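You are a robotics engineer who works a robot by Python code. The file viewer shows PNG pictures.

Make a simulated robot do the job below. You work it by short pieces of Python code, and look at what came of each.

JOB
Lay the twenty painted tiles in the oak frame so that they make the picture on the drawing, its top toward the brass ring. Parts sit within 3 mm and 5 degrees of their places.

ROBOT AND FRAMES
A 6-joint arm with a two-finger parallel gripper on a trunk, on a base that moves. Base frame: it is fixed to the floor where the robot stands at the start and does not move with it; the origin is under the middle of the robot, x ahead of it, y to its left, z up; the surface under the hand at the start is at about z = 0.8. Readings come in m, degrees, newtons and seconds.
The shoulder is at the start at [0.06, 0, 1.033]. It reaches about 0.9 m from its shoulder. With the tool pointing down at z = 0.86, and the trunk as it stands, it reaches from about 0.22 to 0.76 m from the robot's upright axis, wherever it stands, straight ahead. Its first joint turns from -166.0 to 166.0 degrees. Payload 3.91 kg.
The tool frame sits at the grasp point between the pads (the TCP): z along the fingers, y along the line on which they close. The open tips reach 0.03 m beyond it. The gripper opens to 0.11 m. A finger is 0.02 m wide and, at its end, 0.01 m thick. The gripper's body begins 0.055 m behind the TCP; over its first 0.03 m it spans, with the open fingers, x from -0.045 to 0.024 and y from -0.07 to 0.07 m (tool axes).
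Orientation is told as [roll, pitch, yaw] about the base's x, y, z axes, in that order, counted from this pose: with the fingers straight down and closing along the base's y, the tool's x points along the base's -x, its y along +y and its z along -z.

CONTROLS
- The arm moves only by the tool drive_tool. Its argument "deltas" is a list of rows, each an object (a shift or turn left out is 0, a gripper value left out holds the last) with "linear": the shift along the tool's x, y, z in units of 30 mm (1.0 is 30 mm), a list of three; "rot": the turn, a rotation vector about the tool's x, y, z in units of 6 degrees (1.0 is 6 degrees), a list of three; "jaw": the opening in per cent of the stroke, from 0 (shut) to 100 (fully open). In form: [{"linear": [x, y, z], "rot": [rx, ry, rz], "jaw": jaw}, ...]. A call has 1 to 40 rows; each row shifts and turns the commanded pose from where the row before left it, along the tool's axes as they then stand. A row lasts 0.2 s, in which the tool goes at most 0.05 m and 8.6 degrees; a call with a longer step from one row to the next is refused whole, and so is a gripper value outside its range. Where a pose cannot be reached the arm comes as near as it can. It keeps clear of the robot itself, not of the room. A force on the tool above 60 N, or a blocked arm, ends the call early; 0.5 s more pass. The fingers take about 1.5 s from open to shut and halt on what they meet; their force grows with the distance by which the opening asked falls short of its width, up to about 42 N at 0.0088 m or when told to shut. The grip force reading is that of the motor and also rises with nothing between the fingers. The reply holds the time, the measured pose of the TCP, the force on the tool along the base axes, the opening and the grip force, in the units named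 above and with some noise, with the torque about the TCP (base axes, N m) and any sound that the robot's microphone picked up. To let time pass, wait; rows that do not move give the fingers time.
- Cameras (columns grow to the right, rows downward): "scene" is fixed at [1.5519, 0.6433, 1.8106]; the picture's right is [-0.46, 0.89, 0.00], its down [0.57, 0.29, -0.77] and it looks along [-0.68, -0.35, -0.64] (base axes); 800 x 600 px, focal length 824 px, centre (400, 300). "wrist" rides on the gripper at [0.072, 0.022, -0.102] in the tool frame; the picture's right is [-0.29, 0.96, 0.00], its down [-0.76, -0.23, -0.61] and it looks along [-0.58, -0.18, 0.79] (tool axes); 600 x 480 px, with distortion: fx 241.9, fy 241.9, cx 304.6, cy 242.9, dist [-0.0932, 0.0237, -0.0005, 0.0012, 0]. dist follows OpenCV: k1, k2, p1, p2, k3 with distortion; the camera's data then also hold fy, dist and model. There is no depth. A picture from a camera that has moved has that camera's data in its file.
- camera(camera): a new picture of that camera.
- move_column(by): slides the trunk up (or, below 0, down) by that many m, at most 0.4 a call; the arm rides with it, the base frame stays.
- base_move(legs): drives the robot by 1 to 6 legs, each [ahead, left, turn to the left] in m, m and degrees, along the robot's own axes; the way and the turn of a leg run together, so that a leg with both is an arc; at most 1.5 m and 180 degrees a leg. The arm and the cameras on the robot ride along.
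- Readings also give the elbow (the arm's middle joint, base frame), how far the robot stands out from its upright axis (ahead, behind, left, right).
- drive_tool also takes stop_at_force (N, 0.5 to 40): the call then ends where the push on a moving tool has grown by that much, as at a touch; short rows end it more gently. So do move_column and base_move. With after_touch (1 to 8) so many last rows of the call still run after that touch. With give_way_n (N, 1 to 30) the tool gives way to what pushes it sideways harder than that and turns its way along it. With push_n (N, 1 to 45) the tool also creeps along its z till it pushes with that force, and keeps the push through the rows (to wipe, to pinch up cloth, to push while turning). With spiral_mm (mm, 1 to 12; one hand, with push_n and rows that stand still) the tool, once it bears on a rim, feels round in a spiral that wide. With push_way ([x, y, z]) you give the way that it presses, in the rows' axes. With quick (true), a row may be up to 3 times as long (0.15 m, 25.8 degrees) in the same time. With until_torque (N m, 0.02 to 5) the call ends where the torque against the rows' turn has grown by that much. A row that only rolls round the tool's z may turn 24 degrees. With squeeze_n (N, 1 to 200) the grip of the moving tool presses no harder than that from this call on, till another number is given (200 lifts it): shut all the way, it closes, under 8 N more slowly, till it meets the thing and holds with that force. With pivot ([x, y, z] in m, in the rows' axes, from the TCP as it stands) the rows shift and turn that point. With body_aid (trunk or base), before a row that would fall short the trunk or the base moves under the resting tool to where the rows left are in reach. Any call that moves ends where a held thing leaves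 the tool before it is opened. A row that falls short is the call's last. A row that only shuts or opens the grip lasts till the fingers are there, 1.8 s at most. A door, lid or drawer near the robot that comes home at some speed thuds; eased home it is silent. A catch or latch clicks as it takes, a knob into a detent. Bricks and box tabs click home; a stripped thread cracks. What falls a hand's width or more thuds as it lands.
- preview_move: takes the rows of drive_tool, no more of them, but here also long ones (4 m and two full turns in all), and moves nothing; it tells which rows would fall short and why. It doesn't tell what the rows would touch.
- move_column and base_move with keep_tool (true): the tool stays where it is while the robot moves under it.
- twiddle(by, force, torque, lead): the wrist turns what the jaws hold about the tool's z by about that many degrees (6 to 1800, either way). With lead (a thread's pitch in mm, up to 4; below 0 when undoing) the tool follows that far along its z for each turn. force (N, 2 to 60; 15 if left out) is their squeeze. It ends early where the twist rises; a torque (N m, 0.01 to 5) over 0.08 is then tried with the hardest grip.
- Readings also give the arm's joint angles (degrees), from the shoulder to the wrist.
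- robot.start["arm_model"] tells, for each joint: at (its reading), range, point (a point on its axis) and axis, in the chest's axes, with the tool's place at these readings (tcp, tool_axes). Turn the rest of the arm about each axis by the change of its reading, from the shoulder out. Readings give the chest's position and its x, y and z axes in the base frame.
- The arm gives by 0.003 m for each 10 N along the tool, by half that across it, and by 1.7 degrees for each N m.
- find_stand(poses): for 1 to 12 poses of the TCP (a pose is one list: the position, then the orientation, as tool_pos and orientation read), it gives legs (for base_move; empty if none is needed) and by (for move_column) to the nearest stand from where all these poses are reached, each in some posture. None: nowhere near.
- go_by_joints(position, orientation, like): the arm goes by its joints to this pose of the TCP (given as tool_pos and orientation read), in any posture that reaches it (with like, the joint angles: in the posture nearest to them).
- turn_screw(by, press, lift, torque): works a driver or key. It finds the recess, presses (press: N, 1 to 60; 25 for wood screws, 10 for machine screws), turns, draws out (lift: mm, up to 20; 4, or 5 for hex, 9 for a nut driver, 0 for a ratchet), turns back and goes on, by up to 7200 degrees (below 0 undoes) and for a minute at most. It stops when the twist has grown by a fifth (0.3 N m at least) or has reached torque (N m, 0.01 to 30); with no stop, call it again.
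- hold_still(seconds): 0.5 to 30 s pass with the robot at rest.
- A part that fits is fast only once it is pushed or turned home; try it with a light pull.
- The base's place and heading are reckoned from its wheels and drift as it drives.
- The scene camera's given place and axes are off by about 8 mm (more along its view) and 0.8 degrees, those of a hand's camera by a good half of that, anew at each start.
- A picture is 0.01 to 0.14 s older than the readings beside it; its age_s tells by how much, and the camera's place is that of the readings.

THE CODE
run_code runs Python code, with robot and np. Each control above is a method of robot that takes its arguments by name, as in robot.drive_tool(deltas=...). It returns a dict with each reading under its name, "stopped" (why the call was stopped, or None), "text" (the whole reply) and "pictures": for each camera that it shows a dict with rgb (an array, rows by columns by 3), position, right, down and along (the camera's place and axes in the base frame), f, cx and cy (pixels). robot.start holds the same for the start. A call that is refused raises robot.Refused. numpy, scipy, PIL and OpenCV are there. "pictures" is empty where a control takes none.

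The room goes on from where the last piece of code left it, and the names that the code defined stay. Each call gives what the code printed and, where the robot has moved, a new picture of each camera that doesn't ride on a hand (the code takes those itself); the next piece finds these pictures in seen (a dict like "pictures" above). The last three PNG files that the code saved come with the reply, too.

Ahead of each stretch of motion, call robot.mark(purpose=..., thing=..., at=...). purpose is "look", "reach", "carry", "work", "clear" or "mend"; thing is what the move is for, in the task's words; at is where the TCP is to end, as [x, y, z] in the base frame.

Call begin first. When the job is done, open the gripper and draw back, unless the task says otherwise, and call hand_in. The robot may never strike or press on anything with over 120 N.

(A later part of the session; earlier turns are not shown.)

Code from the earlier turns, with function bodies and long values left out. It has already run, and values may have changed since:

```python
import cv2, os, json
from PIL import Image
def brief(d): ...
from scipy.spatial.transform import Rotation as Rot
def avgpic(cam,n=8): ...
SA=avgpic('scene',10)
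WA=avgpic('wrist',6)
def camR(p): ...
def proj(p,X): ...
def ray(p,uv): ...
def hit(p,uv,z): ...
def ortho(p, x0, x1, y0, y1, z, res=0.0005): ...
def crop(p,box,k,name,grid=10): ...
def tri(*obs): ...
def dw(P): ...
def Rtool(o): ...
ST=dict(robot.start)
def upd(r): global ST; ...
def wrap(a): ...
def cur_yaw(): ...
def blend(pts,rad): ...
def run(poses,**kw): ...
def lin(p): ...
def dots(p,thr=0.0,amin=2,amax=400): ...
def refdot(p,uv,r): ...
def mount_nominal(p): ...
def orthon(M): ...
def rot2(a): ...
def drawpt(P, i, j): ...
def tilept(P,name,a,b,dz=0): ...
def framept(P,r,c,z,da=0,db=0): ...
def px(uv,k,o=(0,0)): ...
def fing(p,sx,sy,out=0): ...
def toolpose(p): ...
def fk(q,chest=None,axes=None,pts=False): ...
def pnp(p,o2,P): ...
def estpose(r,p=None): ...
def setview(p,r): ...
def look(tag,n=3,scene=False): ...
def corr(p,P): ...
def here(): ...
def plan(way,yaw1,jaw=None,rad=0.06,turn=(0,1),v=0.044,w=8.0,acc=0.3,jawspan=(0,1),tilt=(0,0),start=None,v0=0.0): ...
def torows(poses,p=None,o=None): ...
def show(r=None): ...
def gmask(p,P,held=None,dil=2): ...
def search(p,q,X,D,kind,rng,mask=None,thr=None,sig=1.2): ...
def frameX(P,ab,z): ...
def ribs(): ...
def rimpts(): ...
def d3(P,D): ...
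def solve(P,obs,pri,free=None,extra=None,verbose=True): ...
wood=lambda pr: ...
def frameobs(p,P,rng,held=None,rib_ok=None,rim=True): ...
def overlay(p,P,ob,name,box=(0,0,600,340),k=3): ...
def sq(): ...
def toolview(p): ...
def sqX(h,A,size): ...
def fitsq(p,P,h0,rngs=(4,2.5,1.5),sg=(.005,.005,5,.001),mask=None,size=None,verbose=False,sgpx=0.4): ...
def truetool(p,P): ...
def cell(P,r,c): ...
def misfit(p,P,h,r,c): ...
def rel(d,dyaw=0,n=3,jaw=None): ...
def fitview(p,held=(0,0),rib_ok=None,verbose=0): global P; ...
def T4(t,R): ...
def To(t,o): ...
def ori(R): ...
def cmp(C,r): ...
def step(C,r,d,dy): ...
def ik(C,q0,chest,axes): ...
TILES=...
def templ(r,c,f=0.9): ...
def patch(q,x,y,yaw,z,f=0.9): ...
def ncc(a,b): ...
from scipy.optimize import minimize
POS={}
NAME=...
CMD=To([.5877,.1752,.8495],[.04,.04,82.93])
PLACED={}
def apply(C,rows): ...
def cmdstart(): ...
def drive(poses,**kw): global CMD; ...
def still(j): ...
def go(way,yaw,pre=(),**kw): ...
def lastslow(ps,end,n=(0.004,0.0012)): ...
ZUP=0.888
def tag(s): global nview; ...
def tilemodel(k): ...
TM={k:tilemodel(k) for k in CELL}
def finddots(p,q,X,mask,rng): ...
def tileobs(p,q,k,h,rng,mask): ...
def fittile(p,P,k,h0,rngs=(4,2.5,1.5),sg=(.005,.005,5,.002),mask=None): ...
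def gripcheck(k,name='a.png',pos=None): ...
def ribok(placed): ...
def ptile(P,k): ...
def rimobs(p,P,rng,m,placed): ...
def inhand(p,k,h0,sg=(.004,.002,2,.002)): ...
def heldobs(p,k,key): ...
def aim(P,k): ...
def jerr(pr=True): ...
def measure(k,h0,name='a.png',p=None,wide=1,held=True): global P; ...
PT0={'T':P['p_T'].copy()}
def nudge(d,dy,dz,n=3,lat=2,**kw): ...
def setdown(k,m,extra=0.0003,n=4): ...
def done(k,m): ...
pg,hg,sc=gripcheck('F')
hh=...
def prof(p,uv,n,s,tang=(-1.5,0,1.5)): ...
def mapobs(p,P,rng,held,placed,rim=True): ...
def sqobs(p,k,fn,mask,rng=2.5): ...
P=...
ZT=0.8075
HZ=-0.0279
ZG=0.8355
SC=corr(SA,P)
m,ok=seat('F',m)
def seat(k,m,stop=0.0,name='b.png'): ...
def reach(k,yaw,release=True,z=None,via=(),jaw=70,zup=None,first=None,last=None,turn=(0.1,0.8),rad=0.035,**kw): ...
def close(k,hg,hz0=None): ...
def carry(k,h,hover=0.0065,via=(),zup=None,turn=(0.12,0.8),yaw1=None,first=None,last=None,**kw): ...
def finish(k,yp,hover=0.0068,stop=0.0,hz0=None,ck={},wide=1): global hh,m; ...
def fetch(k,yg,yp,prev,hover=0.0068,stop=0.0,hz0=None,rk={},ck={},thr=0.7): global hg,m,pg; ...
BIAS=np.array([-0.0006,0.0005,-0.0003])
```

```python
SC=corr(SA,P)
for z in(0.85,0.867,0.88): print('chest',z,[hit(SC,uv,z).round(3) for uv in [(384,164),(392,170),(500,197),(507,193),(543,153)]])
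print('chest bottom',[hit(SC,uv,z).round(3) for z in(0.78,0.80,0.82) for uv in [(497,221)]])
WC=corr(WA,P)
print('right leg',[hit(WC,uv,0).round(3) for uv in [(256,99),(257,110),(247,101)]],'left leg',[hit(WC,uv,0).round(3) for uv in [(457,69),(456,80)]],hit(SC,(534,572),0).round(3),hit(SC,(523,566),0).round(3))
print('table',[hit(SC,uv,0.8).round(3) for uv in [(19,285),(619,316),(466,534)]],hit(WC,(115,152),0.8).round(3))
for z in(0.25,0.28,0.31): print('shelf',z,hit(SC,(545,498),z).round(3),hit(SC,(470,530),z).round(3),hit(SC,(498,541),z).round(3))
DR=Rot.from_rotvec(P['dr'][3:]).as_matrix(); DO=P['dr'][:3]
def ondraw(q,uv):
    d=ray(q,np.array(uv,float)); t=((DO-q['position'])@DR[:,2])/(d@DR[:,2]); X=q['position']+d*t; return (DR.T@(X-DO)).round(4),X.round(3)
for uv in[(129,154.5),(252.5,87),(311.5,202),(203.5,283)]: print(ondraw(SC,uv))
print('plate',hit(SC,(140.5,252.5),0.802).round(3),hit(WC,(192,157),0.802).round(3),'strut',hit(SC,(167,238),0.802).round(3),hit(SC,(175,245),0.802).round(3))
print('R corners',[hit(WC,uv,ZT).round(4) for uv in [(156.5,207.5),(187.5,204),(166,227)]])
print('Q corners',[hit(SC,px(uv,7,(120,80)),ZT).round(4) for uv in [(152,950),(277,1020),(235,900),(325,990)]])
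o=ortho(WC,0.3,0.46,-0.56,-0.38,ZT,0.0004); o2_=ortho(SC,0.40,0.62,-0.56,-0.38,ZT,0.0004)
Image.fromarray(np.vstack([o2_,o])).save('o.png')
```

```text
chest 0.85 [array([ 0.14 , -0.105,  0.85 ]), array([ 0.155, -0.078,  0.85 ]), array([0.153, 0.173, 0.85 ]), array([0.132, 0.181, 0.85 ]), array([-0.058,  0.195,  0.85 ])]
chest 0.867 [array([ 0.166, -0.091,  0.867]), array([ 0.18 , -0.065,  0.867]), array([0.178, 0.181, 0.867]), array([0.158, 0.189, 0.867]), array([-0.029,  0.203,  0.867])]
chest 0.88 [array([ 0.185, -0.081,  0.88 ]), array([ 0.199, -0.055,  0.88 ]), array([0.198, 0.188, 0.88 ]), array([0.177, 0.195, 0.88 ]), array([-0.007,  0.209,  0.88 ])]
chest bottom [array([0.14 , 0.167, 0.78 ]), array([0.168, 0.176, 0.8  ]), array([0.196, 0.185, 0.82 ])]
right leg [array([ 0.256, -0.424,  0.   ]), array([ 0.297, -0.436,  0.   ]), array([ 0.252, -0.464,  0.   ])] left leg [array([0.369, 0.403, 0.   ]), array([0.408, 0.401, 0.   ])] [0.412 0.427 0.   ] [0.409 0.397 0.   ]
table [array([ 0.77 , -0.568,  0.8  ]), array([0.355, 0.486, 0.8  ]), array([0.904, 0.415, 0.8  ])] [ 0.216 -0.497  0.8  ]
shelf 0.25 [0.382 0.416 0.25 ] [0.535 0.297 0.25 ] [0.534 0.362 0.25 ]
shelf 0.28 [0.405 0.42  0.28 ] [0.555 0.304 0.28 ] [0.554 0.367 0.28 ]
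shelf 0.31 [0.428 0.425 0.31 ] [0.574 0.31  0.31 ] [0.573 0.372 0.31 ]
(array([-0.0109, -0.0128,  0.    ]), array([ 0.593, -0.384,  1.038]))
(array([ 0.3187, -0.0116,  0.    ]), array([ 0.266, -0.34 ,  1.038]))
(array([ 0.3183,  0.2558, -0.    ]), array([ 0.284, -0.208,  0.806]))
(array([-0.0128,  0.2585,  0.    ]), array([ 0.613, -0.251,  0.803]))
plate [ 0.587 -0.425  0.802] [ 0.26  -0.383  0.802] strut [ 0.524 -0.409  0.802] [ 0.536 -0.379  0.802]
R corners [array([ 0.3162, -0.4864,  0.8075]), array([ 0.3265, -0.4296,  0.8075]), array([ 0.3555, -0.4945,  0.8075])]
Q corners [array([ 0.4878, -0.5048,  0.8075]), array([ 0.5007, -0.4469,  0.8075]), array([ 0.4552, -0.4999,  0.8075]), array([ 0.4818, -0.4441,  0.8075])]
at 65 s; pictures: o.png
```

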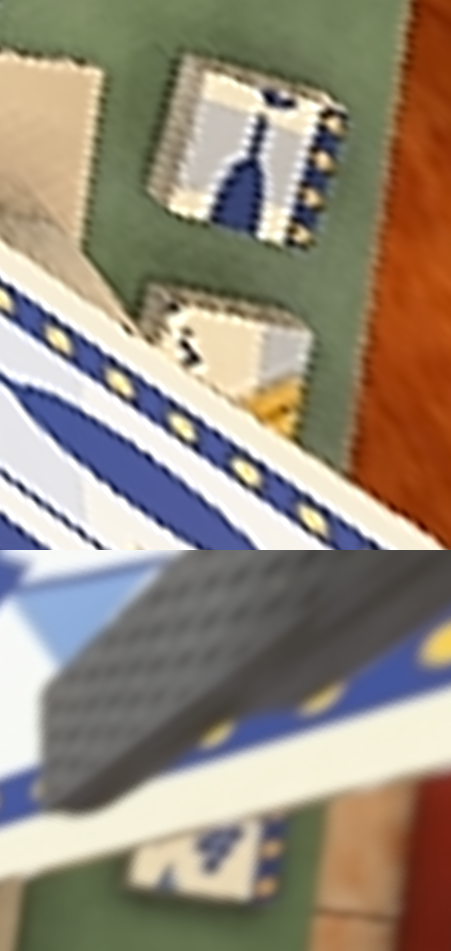

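```python
POS['R']=np.array([0.3496,-0.4631,-10.3]); POS['Q']=np.array([0.4663,-0.4696,77.4])
def boxpts(x,y,z,n=4): return np.array([[a,b,c] for a in np.linspace(*x,n) for b in np.linspace(*y,2*n) for c in np.linspace(*z,n)])
HP=[('body',boxpts((-.026,.026),(-.072,.072),(-.105,-.055)),0.0),('box',boxpts((-.047,-.02),(-.02,.02),(-.105,-.055),3),0.0),('cam',np.array([[.081,.025,-.115],[.06,.018,-.135]]),0.026),
    ('fingers',boxpts((-.011,.011),(-.056,.056),(-.055,.031),3),0.0),('tile',boxpts((-.032,.032),(-.03,.03),(.027,.037),3),0.0),('flange',np.array([[0,0,z] for z in np.linspace(-.135,-.2,4)]),0.038)]
def dboard(X):
    L=(X-DO)@DR; lo=np.array([-0.013,-0.013,0]); hi=np.array([0.319,0.259,0.007])
    return np.linalg.norm(np.maximum(np.maximum(lo-L,L-hi),0),axis=1)
def clearance(t,o,chest,axes=np.eye(3),q0=None):
    C=To(t,o)
    if q0 is None:
        sh=np.array(chest)+np.array(axes)[0]*0.06; az=np.degrees(np.arctan2(t[1]-sh[1],t[0]-sh[0])); hd=np.degrees(np.arctan2(axes[0][1],axes[0][0])); q0=[hd-az,55,0,65,0,60,az-o[2]]
    q,err=ik(C,q0,chest,axes); pts=fk(q,chest,axes,pts=True); out={}
    for n,X,r in HP: out[n]=(dboard(X@C[:3,:3].T+t)-r).min()
    s=np.linspace(0,1,20)[:,None]; out['forearm']=(dboard(pts[4]+(pts[5]-pts[4])*s)-(0.046-0.014*s[:,0])).min()
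    out['upper']=(dboard(pts[1]+(pts[3]-pts[1])*s)-0.055).min()
    ax=np.cross(pts[5]-pts[4],[0,0,1]); ax/=np.linalg.norm(ax); out['wrist']=(dboard(pts[5]+ax*np.linspace(-.03,.03,5)[:,None])-0.042).min()
    k=min(out,key=out.get); return out[k],k,q,err
for b in[(0.16,-0.08),(0.16,-0.11)]:
    ch=[b[0],b[1],1.143]
    for k,y in dict(K=-18,R=79.7,J=-16.7,B=169.5,Q=77.4,M=-132,L=-2.5,P=74,S=10.5,C=-119.5,O=-193.8).items():
        res=[clearance(np.r_[POS[k][:2],z],[0,0,y],ch) for z in(0.835,0.89)]
        print(b,k,[(round(r[0],3),r[1]) for r in res],res[0][2].round(0),round(res[0][3],1))
print(robot.find_stand(poses=[[*POS['M'][:2],0.835,0,0,-132],[*POS['B'][:2],0.835,0,0,169],[*POS['P'][:2],0.835,0,0,74],[0.435,-0.05,0.85,0,0,173]])['text'])
```

```text
(0.16, -0.08) K [(np.float64(0.088), 'body'), (np.float64(0.091), 'tile')] [18. 70.  0. 65. -0. 45. -0.] 0.0
(0.16, -0.08) R [(np.float64(0.049), 'wrist'), (np.float64(0.067), 'wrist')] [  71.   58.    0.   97.   -0.   24. -151.] 0.0
(0.16, -0.08) J [(np.float64(0.12), 'fingers'), (np.float64(0.131), 'fingers')] [ 8. 68.  0. 68. -0. 43.  9.] 0.0
(0.16, -0.08) B [(np.float64(0.227), 'upper'), (np.float64(0.227), 'upper')] [ -28.   85.    0.   28.   -0.   66. -141.] 0.0
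(0.16, -0.08) Q [(np.float64(0.034), 'wrist'), (np.float64(0.054), 'wrist')] [  58.   62.    0.   86.   -0.   32. -135.] 0.0
(0.16, -0.08) M [(np.float64(0.035), 'forearm'), (np.float64(0.074), 'body')] [39. 79.  0. 42. -0. 59. 93.] 0.0
(0.16, -0.08) L [(np.float64(0.025), 'cam'), (np.float64(0.035), 'cam')] [ 29.  74.   0.  55.  -0.  51. -26.] 0.0
(0.16, -0.08) P [(np.float64(0.033), 'wrist'), (np.float64(0.054), 'wrist')] [  50.   67.    0.   71.   -0.   42. -124.] 0.0
(0.16, -0.08) S [(np.float64(0.004), 'fingers'), (np.float64(0.031), 'fingers')] [ 18.  55.   0. 113.  -0.  11. -28.] 0.0
(0.16, -0.08) C [(np.float64(0.227), 'upper'), (np.float64(0.227), 'upper')] [-19.  76.   0.  49.  -0.  55. 138.] 0.0
(0.16, -0.08) O [(np.float64(-0.005), 'wrist'), (np.float64(0.0), 'box')] [ 33.  66.   0.  75.  -0.  39. 161.] 0.0
(0.16, -0.11) K [(np.float64(0.088), 'body'), (np.float64(0.091), 'tile')] [15. 69.  0. 67. -0. 44.  3.] 0.0
(0.16, -0.11) R [(np.float64(0.048), 'wrist'), (np.float64(0.066), 'wrist')] [  70.   57.    0.  103.   -0.   20. -150.] 0.0
(0.16, -0.11) J [(np.float64(0.12), 'fingers'), (np.float64(0.131), 'fingers')] [ 5. 68.  0. 69. -0. 43. 12.] 0.0
(0.16, -0.11) B [(np.float64(0.201), 'upper'), (np.float64(0.201), 'upper')] [ -31.   89.    0.   20.   -0.   71. -139.] 0.0
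(0.16, -0.11) Q [(np.float64(0.033), 'wrist'), (np.float64(0.054), 'wrist')] [  56.   60.    0.   91.   -0.   29. -133.] 0.0
(0.16, -0.11) M [(np.float64(0.042), 'forearm'), (np.float64(0.074), 'body')] [37. 77.  0. 48. -0. 55. 95.] 0.0
(0.16, -0.11) L [(np.float64(0.025), 'cam'), (np.float64(0.035), 'cam')] [ 26.  72.   0.  59.  -0.  49. -24.] 0.0
(0.16, -0.11) P [(np.float64(0.032), 'wrist'), (np.float64(0.053), 'wrist')] [  48.   65.    0.   77.   -0.   38. -122.] 0.0
(0.16, -0.11) S [(np.float64(0.004), 'fingers'), (np.float64(0.031), 'fingers')] [ 13.  55.   0. 115.  -0.  10. -23.] 0.0
(0.16, -0.11) C [(np.float64(0.201), 'upper'), (np.float64(0.201), 'upper')] [-21.  78.   0.  46.  -0.  57. 141.] 0.0
(0.16, -0.11) O [(np.float64(-0.004), 'wrist'), (np.float64(0.0), 'box')] [ 30.  65.   0.  78.  -0.  37. 164.] 0.0
legs: None
by: None
at 65 s; pictures: scene
```

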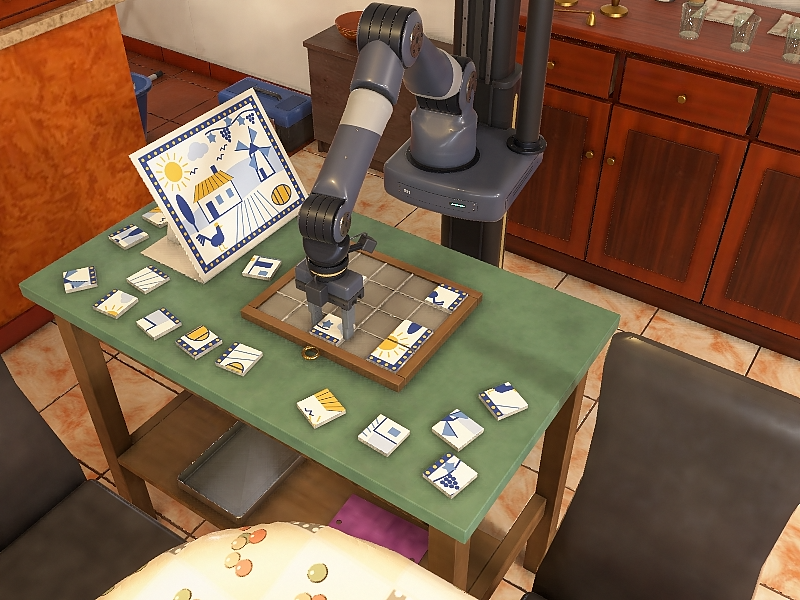

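```python
sc_=avgpic('scene',6); pts=fk(ST['joint angles'],pts=True); t,R=estpose(ST)
box=(270,130,410,350); k=6; im=crop(sc_,box,k,'a.png')
def dr(X,col):
    U=((proj(SC,X)-box[:2]+0.5)*k).astype(np.int32); cv2.polylines(im,[U],False,col,1)
ax=np.cross(pts[5]-pts[4],[0,0,1]); ax/=np.linalg.norm(ax); e1=np.array([0,0,1.]); e2=np.cross(ax,e1); th=np.linspace(0,2*np.pi,40)[:,None]
for s in(-.04,.04): dr(pts[5]+ax*s+0.033*(np.cos(th)*e1+np.sin(th)*e2),(255,0,0))
f=(pts[4]-pts[5])/np.linalg.norm(pts[4]-pts[5]); g=np.cross(f,ax)
for s,r_ in((.08,.033),(.16,.038)): dr(pts[5]+f*s+r_*(np.cos(th)*ax+np.sin(th)*g),(0,255,0))
for z in(-.11,-.15): dr(t+(np.c_[.035*np.cos(th),.035*np.sin(th),np.full(40,z)])@R.T,(0,255,255))
for z in(-.055,-.1): dr(t+np.array([[-.045,-.015,z],[-.045,.015,z],[-.024,.015,z],[-.024,.07,z],[.024,.07,z],[.024,-.07,z],[-.024,-.07,z],[-.024,-.015,z],[-.045,-.015,z]])@R.T,(255,0,255))
c=t+R@[.081,.025,-.115]; dr(c+0.022*(np.cos(th)*SC['right']+np.sin(th)*SC['down']),(255,255,0))
Image.fromarray(im).save('a.png'); crop(sc_,box,k,'b.png');
```

```text
at 65 s; pictures: a.png, b.png
```

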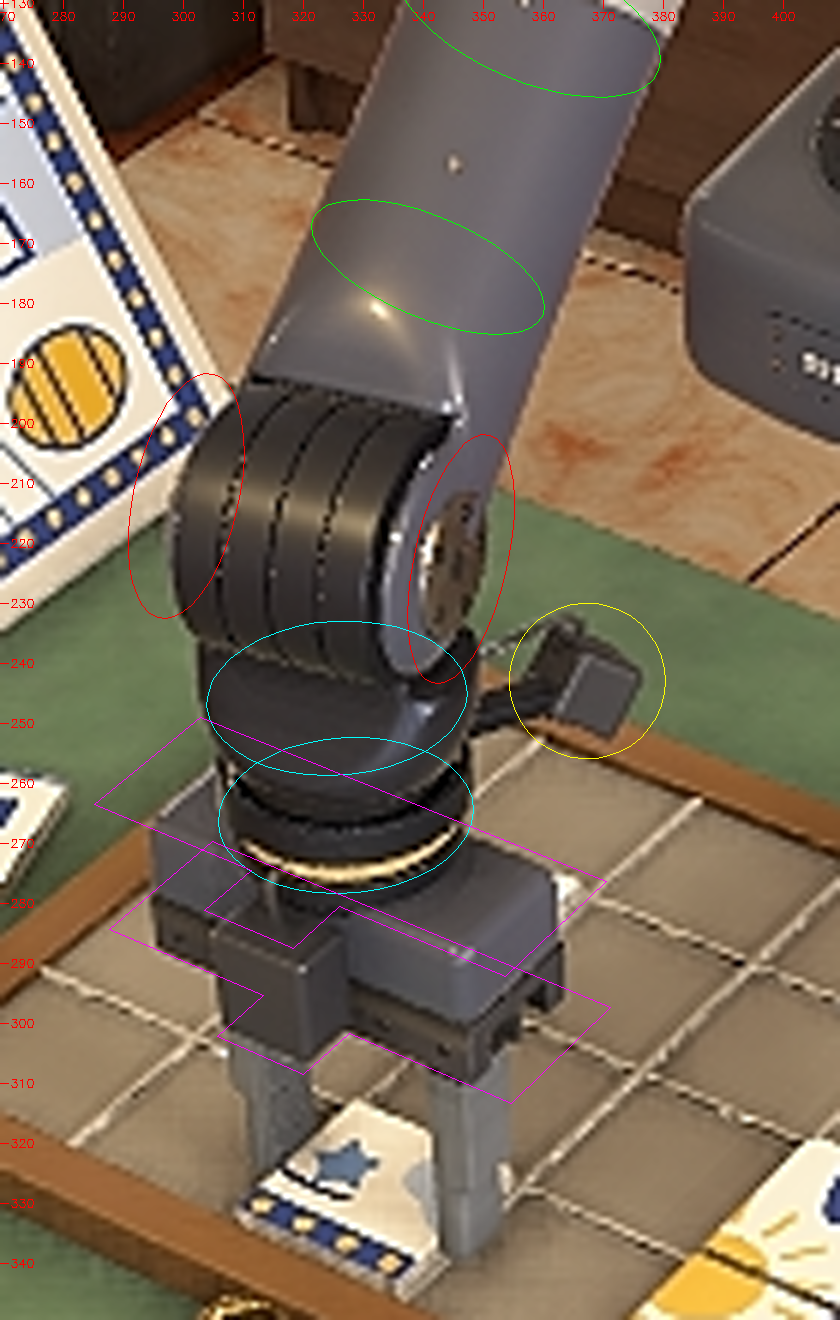

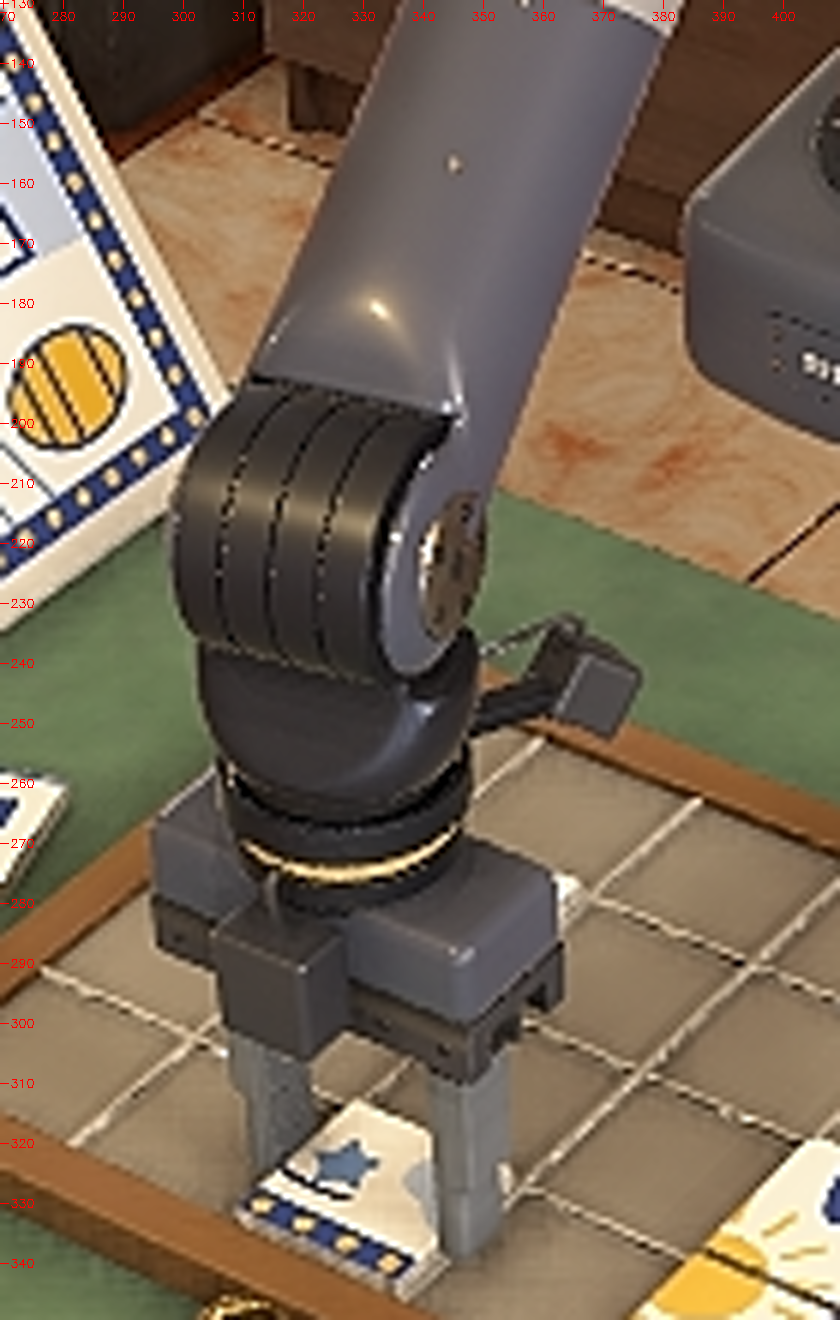

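```python
HP=[('body',boxpts((-.026,.026),(-.06,.06),(-.105,-.055)),0.0),('box',boxpts((-.047,-.02),(-.018,.018),(-.10,-.055),3),0.0),('cam',np.array([[.081,.025,-.115],[.06,.018,-.125]]),0.022),
    ('fingers',boxpts((-.011,.011),(-.05,.05),(-.055,.031),3),0.0),('tile',boxpts((-.032,.032),(-.03,.03),(.027,.037),3),0.0),('flange',np.array([[0,0,z] for z in np.linspace(-.11,-.2,6)]),0.039)]
def clearance(t,o,chest,axes=np.eye(3),q0=None):
    C=To(t,o)
    if q0 is None:
        sh=np.array(chest)+np.array(axes)[0]*0.06; az=np.degrees(np.arctan2(t[1]-sh[1],t[0]-sh[0])); hd=np.degrees(np.arctan2(axes[0][1],axes[0][0])); q0=[hd-az,55,0,65,0,60,az-o[2]]
    q,err=ik(C,q0,chest,axes); pts=fk(q,chest,axes,pts=True); out={}
    for n,X,r in HP: out[n]=(dboard(X@C[:3,:3].T+t)-r).min()
    s=np.linspace(0,1,20)[:,None]; out['forearm']=(dboard(pts[4]+(pts[5]-pts[4])*s)-(0.046-0.008*s[:,0])).min()
    out['upper']=(dboard(pts[1]+(pts[3]-pts[1])*s)-0.055).min()
    ax=np.cross(pts[5]-pts[4],[0,0,1]); ax/=np.linalg.norm(ax); out['wrist']=(dboard(pts[5]+ax*np.linspace(-.012,.012,3)[:,None])-0.038).min()
    k=min(out,key=out.get); return out[k],k,q,err
def checkpath(ps):
    q=ST['joint angles']; res=[]
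    for t,o,_ in ps:
        c,k,q,err=clearance(t,o,ST['chest position'],ST['chest axes'],q); res.append((c,k,q.copy(),err,t))
    w=min(res,key=lambda r:r[0]); Q=np.array([r[2] for r in res])
    print('path: clearance',round(w[0],3),w[1],w[4].round(3),'ik err',round(max(r[3] for r in res),2),'q4 min',Q[:,3].min().round(),'q6 min',Q[:,5].min().round(),'q7',Q[:,6].min().round(),Q[:,6].max().round(),'rows',len(ps))
    return w[0],max(r[3] for r in res),np.abs(Q[:,6]).max()
_drive=drive; MINCL=0.015
def drive(poses,**kw):
    if len(poses)>7:
        c,err,q7=checkpath(poses)
        if c<MINCL or err>0.5 or q7>169.8: raise RuntimeError('path check')
        txt=robot.preview_move(deltas=torows(poses,CMD[:3,3].copy(),ori(CMD[:3,:3]))[:40])['text']
        if 'every row is in reach' not in txt: raise RuntimeError(txt)
    return _drive(poses,**kw)
BIAS=np.array([-0.0002,0.0013,-0.0006])
fetch('S',100,-7,'N')
```

```text
path: clearance 0.02 tile [ 0.523 -0.178  0.84 ] ik err 0.0 q4 min 60.0 q6 min 48.0 q7 -122.0 11.0 rows 21
t 69.7 pos [ 0.5228 -0.1765  0.8354] ori [ -0.05  -0.19 100.35] F [-0.7, 0.7, 0.5] w 0.0774 gf 0.1 q [20.9, 50.9, 0.0, 80.7, 0.2, 48.4, -121.4]
S in tool mm [ -1.7  -0.3 -27.5] deg 0.25 [(15, 0.19), (14, -0.21), (15, 0.13), (15, -0.15), ('dots', 0, 0)] match [0.94 0.15 0.06 0.08]
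S closed [ -1.6   -0.1  -27.22] -0.35 w 0.0575 gf 16.8
path: clearance 0.021 tile [ 0.523 -0.178  0.845] ik err 0.0 q4 min 80.0 q6 min 49.0 q7 -121.0 22.0 rows 23
t 75.8 pos [0.5213 0.1207 0.8545] ori [ 0.12 -0.17 -6.84] F [-0.3, 0.4, 0.1] w 0.0575 gf 15.9 q [-14.7, 46.5, 0.0, 85.1, 0.1, 48.1, 21.5]
joint err [-0.02  0.27  0.    0.08  0.06 -0.59 -0.27]
S held [ -1.42   0.05 -27.32] -0.37 [(15, 0.1), (3, -0.45), (15, 0.1), (7, -0.1), ('dots', 0, 0)]
  to centre mm [-0.5  -0.36] deg 0.13 over seat mm 5.06 e [-0.27  0.69  0.44] true-cmd [ 0.01  1.6  -2.24] n 185 ['T', 'F', 'H']
t 77.1 pos [0.5211 0.1196 0.8503] ori [ 0.12 -0.17 -6.84] F [-0.5, 0.6, 0.1] w 0.0575 gf 16.1 q [-14.6, 46.9, 0.0, 85.2, 0.1, 47.6, 21.4]
S held [ -1.44   0.03 -27.31] -0.36 [(15, 0.09), (4, -0.33), (15, 0.1), (7, -0.19), ('dots', 0, 0)]
  to centre mm [-0.44  0.42] deg 0.11 over seat mm 0.8 e [-0.22  1.21  0.11] true-cmd [ 0.21  1.01 -1.34] n 179 ['T', 'F', 'H']
seated
at 77 s; pictures: scene, a.png, b.png
```

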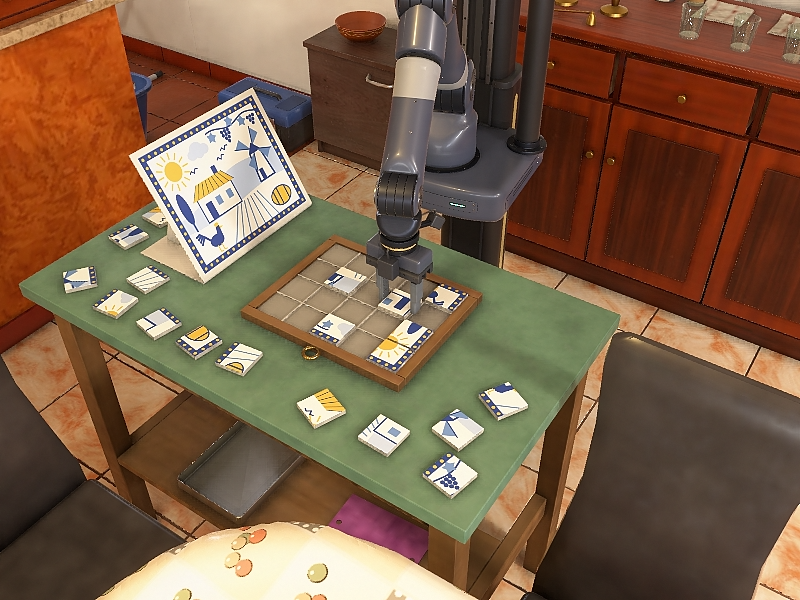

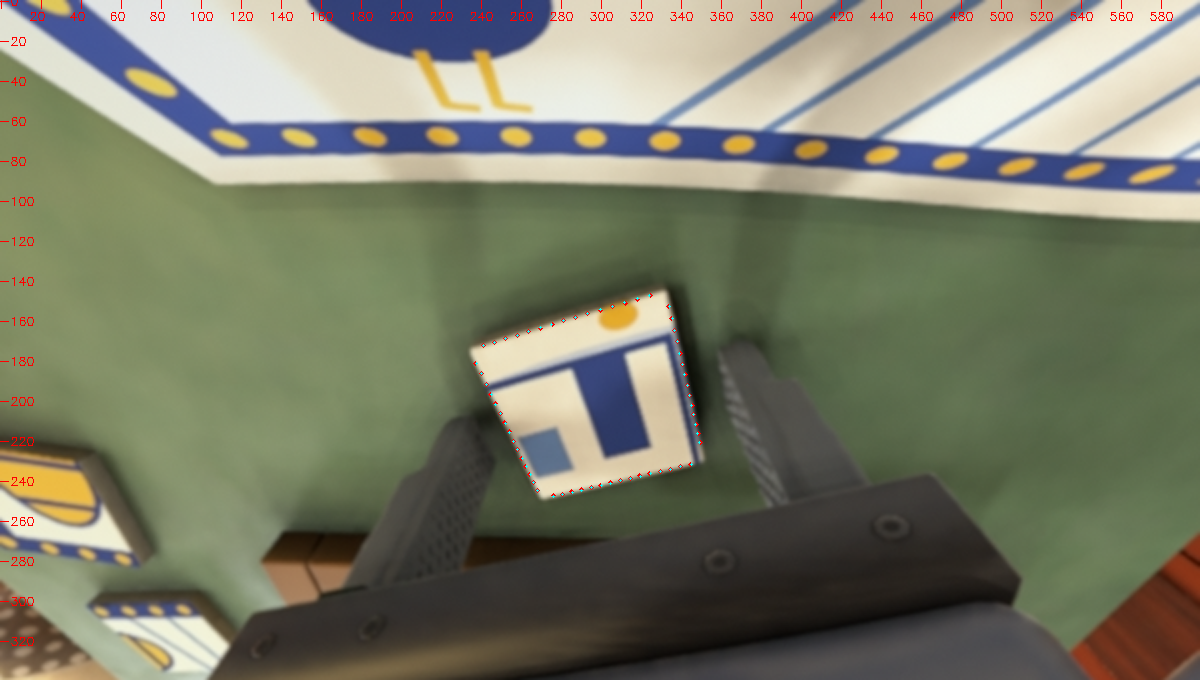

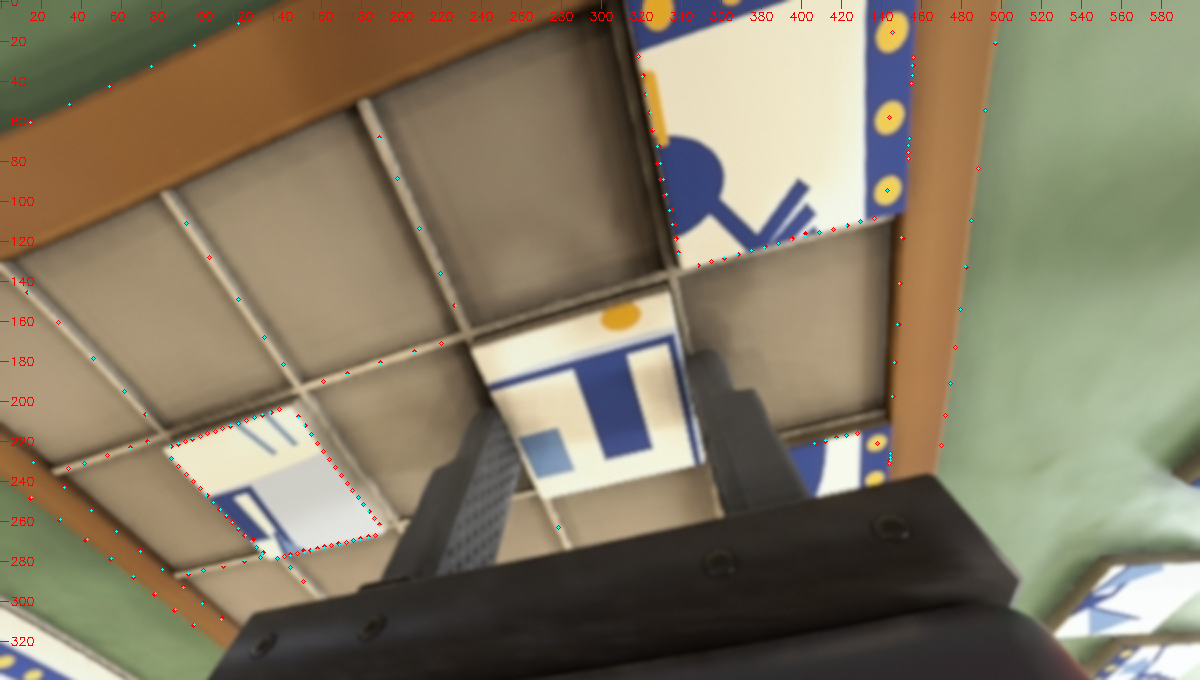

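```python
robot.mark(purpose='clear',thing=NAME['S'],at=(CMD[:3,3]+[0,0,0.1]).tolist())
drive([still(61)])
r=upd(robot.move_column(by=0.10)); show(); print(r['chest position'],r['trunk travel left (down, up)'])
robot.mark(purpose='reach',thing=NAME['K'],at=[0.74,-0.253,0.8355])
r=upd(robot.base_move(legs=[[0.16,-0.085,0]])); show(); print(r['text'])
pb=look(tag('base')); crop(pb,(0,0,600,340),3,'a.png',20);
```

```text
t 79.5 pos [0.5208 0.1211 0.9489] ori [ 0.1  -0.08 -6.78] F [-0.2, 0.5, 0.4] w 0.0675 gf 0.0 q [-14.6, 46.9, 0.0, 85.0, 0.1, 47.9, 21.3]
[0.0004, 0.0011, 1.1301] [-0.573, 0.017]
t 81.3 pos [0.6868 0.0355 0.9505] ori [ 0.1  -0.07 -6.86] F [0.0, 0.0, -0.3] w 0.0675 gf 0.1 q [-14.6, 46.9, 0.0, 85.0, 0.1, 47.9, 21.4]
t: 81.3
tool_pos: [0.6874, 0.0352, 0.9493]
orientation: [0.1, 0.0, -6.8]
contact_force: [0.0, 0.0, -0.3]
moment: [-0.01, 0.01, -0.02]
width: 0.0675
gripper_force: 0.1
joint angles: [-14.6, 46.9, 0.0, 85.0, 0.1, 47.9, 21.4]
elbow: [0.4605, -0.0252, 1.405]
trunk travel left (down, up): [-0.572, 0.018]
robot x, y, heading: [0.1669, -0.087, -0.0]
stands out: [0.575, 0.296, 0.296, 0.296]
chest position: [0.1662, -0.0841, 1.1323]
chest axes: [[1.0, -0.0005, -0.001], [0.0005, 1.0, -0.0007], [0.001, 0.0007, 1.0]]
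at 81 s; pictures: scene, a.png
```

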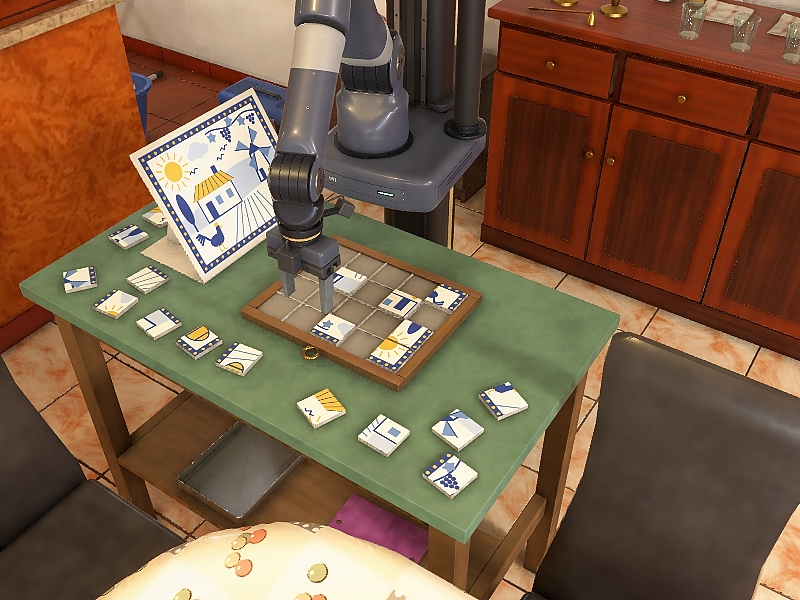

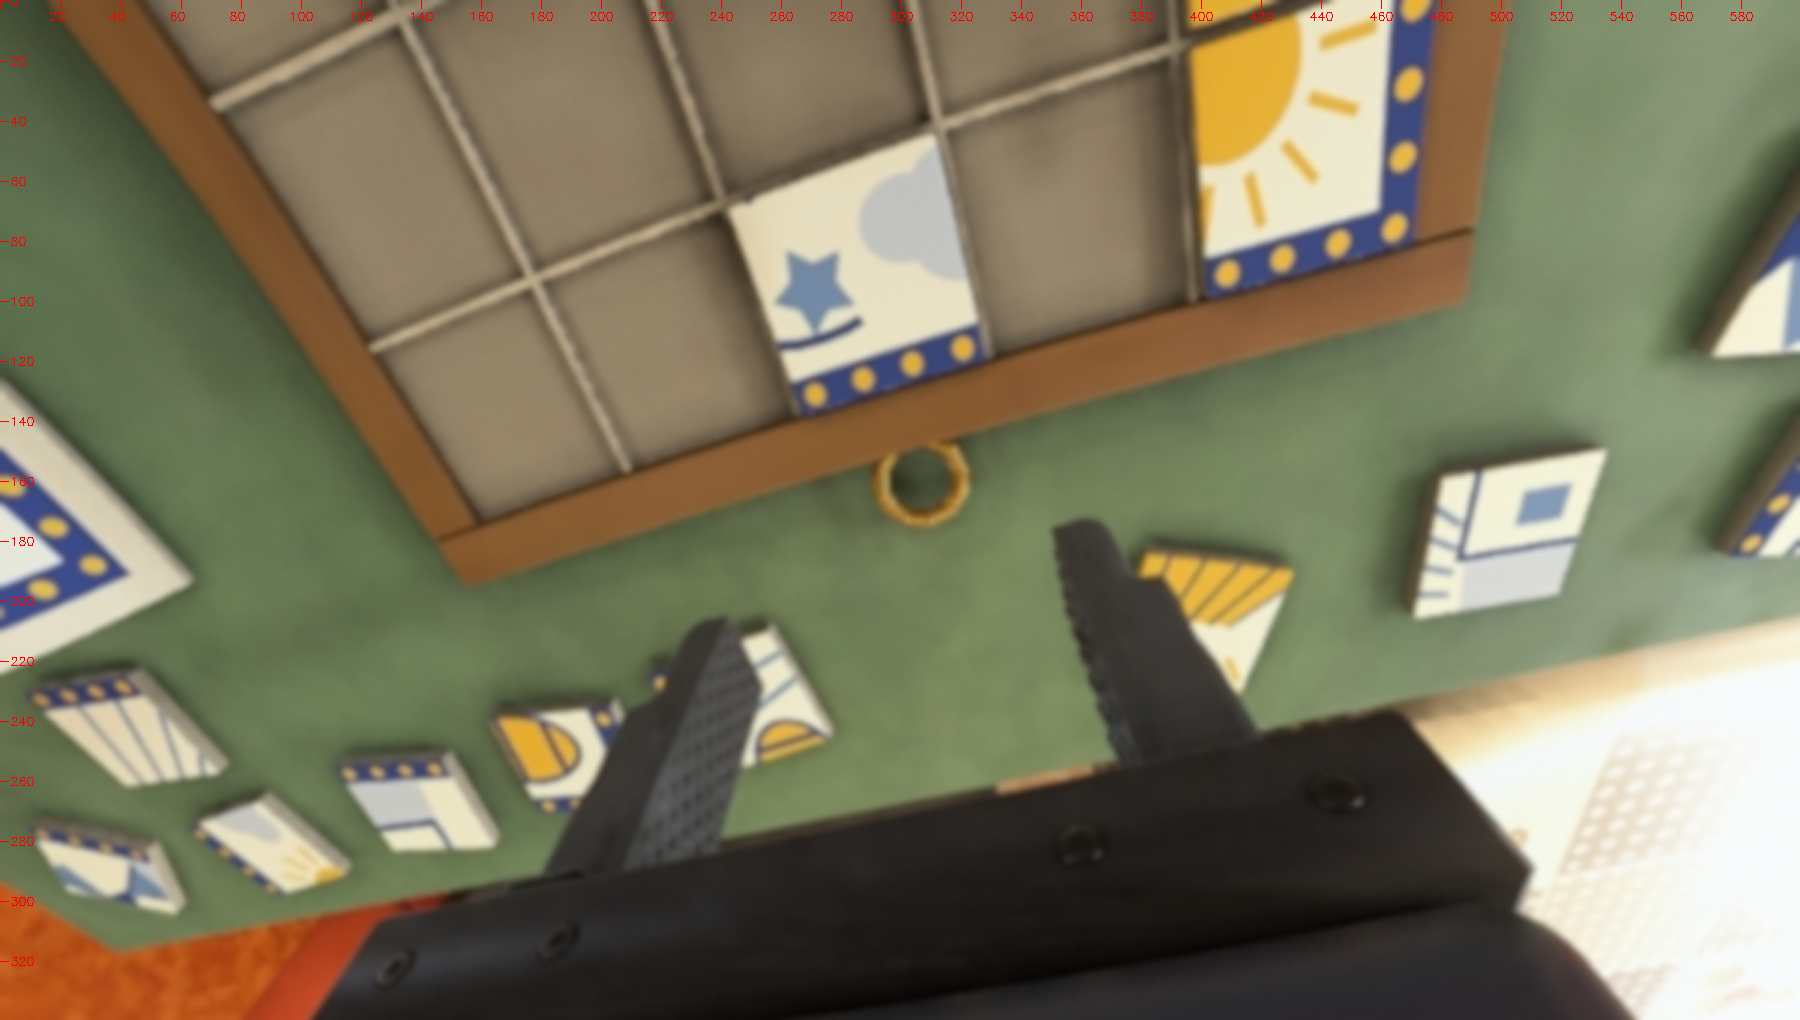

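```python
def relocalize(p,held=None):
    global P,DO,DR,CMD
    key='e_'+p['tag']; P[key]=np.zeros(6); old=P['fr'].copy(); Q=dict(P)
    pr={key:(0,np.array([1e-5,1e-5,.0007,.08,.08,1e-3])),'fr':(old,np.array([.02,.02,2]))}
    # coarse search first
    best=None; q=corr(p,P); mk=gmask(p,P,held)
    for dx in np.arange(-.012,.0121,.004):
        for dy in np.arange(-.012,.0121,.004):
            Q['fr']=old+[dx,dy,0]; n=sum(len(o[2]) for o in frameobs(p,Q,3,held,ribok(PLACED),rim=False)+rimobs(p,Q,3,mk,PLACED))
            if best is None or n>best[0]: best=(n,Q['fr'])
    Q['fr']=best[1]
    for rng in(7,5,3,2):
        mo,used=mapobs(p,Q,rng,held,list(PLACED)); Q=solve(Q,mo,pr,free=['fr',key],verbose=2 if rng==2 else 0)
    P=Q; a=P['fr'][2]-old[2]; Rz=rot2(a); f=lambda xy:Rz@(xy-old[:2])+P['fr'][:2]
    for k in POS: POS[k]=np.r_[f(POS[k][:2]),POS[k][2]+a]
    DO=np.r_[f(DO[:2]),DO[2]]; DR=Rot.from_euler('z',a,degrees=True).as_matrix()@DR
    print('shift',(P['fr']-old).round(4)); return mo
def loose(p,ks,update=False):
    ob=[]
    for k in ks:
        h,info,o=fittile(p,P,k,np.r_[POS[k],ZT],rngs=(4,2.5,1.5),sg=(.004,.004,3,.0003),mask=gmask(p,P,dil=1)); ob+=o
        print(k,((h[:3]-POS[k])*[1000,1000,1]).round(1),info)
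        if update: POS[k]=h[:3]
    return ob
P_stand0={k:np.array(x).copy() for k,x in P.items()}; POS0={k:x.copy() for k,x in POS.items()}
mo=relocalize(pb); ob=loose(pb,'KLMOBJ')
overlay(pb,P,mo+ob,'a.png')
t,R=estpose(ST); print(ori(CMD[:3,:3]),ori(R))
```

```text
rms 0.35 med 0.2 225
fr [ 0.5439  0.0565 -7.1181] +- [0.0002 0.0002 0.0269]
e_base23 [-0.      0.     -0.     -0.0512  0.0071  0.    ] +- [0.     0.     0.0001 0.0587 0.073  0.001 ]
shift [ 0.002  -0.0002 -0.01  ]
K [ 2.7  0.3 -0.3] [(15, -0.01), (15, -0.02), (14, -0.11), (6, -0.21), ('dots', 4, 0.23)]
L [ 0.8  1.1 -0.6] [(0, None), (14, -0.01), (15, -0.02), (14, 0.02), ('dots', 0, 0)]
M [ 2.4  0.6 -1.3] [(12, 0.02), (9, -0.04), (8, 0.14), (9, -0.01), ('dots', 0, 0)]
O [1.7 1.7 0.1] [(15, 0.07), (11, -0.14), (1, 0.17), (15, 0.05), ('dots', 4, 0.21)]
B [ 0.   1.2 -0.4] [(15, -0.01), (15, 0.0), (15, 0.01), (15, -0.0), ('dots', 0, 0)]
J [ 1.1  1.8 -0.3] [(11, -0.05), (12, 0.05), (0, None), (0, None), ('dots', 0, 0)]
[ 0.          0.         -7.10813054] [ 0.09995953 -0.07112605 -6.86246644]
at 81 s; pictures: a.png
```

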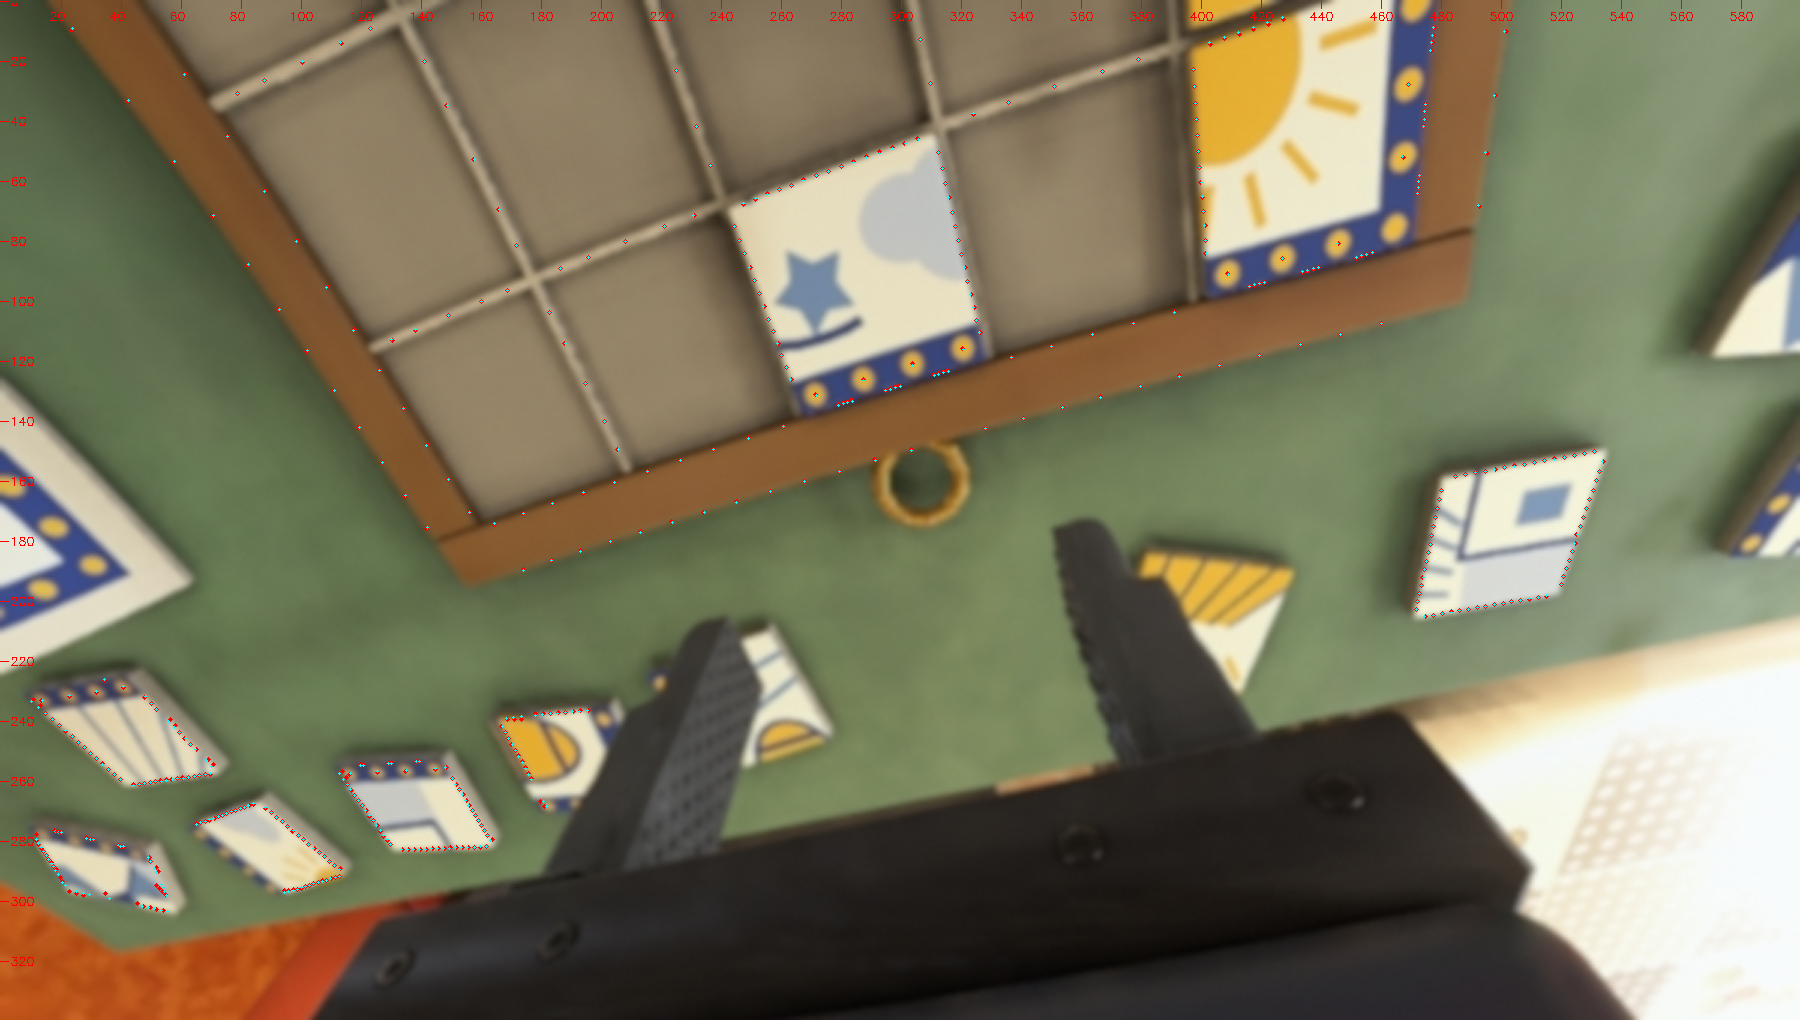

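```python
loose(pb,'KLMOB',update=True); POS['J'][:2]+=[0.001,0.0015]; POS['I'][:2]+=[0.001,0.0012]
for k in 'PQR': POS[k][:2]+=[0.001,0.001]
CMD=To(t,(ori(R)+[0,0,-7.108])/2); BIAS=np.zeros(3); SYNC=[]
def resync(p,g=0.35):
    global CMD
    t,R=truetool(p,P); dv=Rot.from_matrix(R@CMD[:3,:3].T).as_rotvec(); SYNC.append(np.r_[(t-CMD[:3,3])*1000,np.degrees(dv)])
    CMD=T4(CMD[:3,3]+g*(t-CMD[:3,3]),Rot.from_rotvec(0.5*g*dv).as_matrix()@CMD[:3,:3])
def finish(k,yp,hover=0.0068,stop=0.0,hz0=None,ck={},wide=1):
    global m,hh
    hh=close(k,hg,hz0); carry(k,hh,hover=hover,yaw1=yp,**ck); m=measure(k,hh,'b.png',wide=wide); resync(m['p'])
    if np.linalg.norm(m['d'])>0.004: print('CHECK'); return False
    m,ok=seat(k,m,stop)
    if ok: done(k,m)
    print('seated' if ok else 'NOT SEATED'); return ok
c=CMD[:3,3]
fetch('K',-18,83,None,rk=dict(first=[],last=[[*POS['K'][:2],0.91]],rad=0.05,turn=(0,0.7)))
```

```text
K [ 2.7  0.3 -0.3] [(15, -0.01), (15, -0.02), (14, -0.11), (6, -0.21), ('dots', 4, 0.23)]
L [ 0.8  1.1 -0.6] [(0, None), (14, -0.01), (15, -0.02), (14, 0.02), ('dots', 0, 0)]
M [ 2.4  0.6 -1.3] [(12, 0.02), (9, -0.04), (8, 0.14), (9, -0.01), ('dots', 0, 0)]
O [1.7 1.7 0.1] [(15, 0.07), (11, -0.14), (1, 0.17), (15, 0.05), ('dots', 4, 0.21)]
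B [ 0.   1.2 -0.4] [(15, -0.01), (15, 0.0), (15, 0.01), (15, -0.0), ('dots', 0, 0)]
path: clearance 0.092 tile [ 0.744 -0.253  0.85 ] ik err 0.0 q4 min 66.0 q6 min 46.0 q7 1.0 21.0 rows 13
t 84.4 pos [ 0.7463 -0.2557  0.8359] ori [ -0.01   0.14 -18.22] F [0.2, -0.1, -0.4] w 0.077 gf 0.1 q [18.0, 68.0, 0.0, 66.1, 0.0, 45.9, 0.2]
K in tool mm [ -0.8  -0.4 -26.9] deg -90.62 [(14, 0.05), (15, 0.09), (15, -0.11), (12, -0.1), ('dots', 4, 0.26)] match [ 0.71 -0.09 -0.37 -0.02]
K closed [ -1.27   0.17 -28.36] -90.13 w 0.0574 gf 16.1
path: clearance 0.054 tile [ 0.673 -0.197  0.89 ] ik err 0.0 q4 min 67.0 q6 min 9.0 q7 -83.0 1.0 rows 23
t 90.9 pos [ 0.4989 -0.0622  0.8565] ori [-0.13 -0.04 82.79] F [-0.4, -0.6, -0.5] w 0.0574 gf 16.3 q [-4.8, 47.8, 0.0, 123.1, 0.3, 8.9, -78.3]
K held [ -1.15  -0.1  -28.73] -90.18 [(7, -0.07), (11, 0.1), (4, 0.21), (12, -0.1), ('dots', 4, 0.24)]
  to centre mm [0.   1.12] deg 0.24 over seat mm 5.73 e [-0.73  1.06  0.25] true-cmd [-0.11 -0.84 -0.7 ] n 44 ['F']
t 92.5 pos [ 0.4988 -0.0619  0.8509] ori [ 0.03 -0.04 82.86] F [-1.0, 1.7, 0.4] w 0.0574 gf 16.6 q [-4.8, 49.0, 0.0, 122.7, 0.6, 8.3, -78.7]
K held [ -0.85  -0.12 -28.94] -90.13 [(7, -0.09), (15, 0.11), (4, 0.06), (12, 0.32), ('dots', 4, 0.19)]
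  to centre mm [-0.16  0.52] deg 0.12 over seat mm 0.15 e [-0.51  0.83  0.47] true-cmd [ 0.15 -0.61  0.02] n 40 []
seated
at 92 s; pictures: scene, a.png, b.png
```

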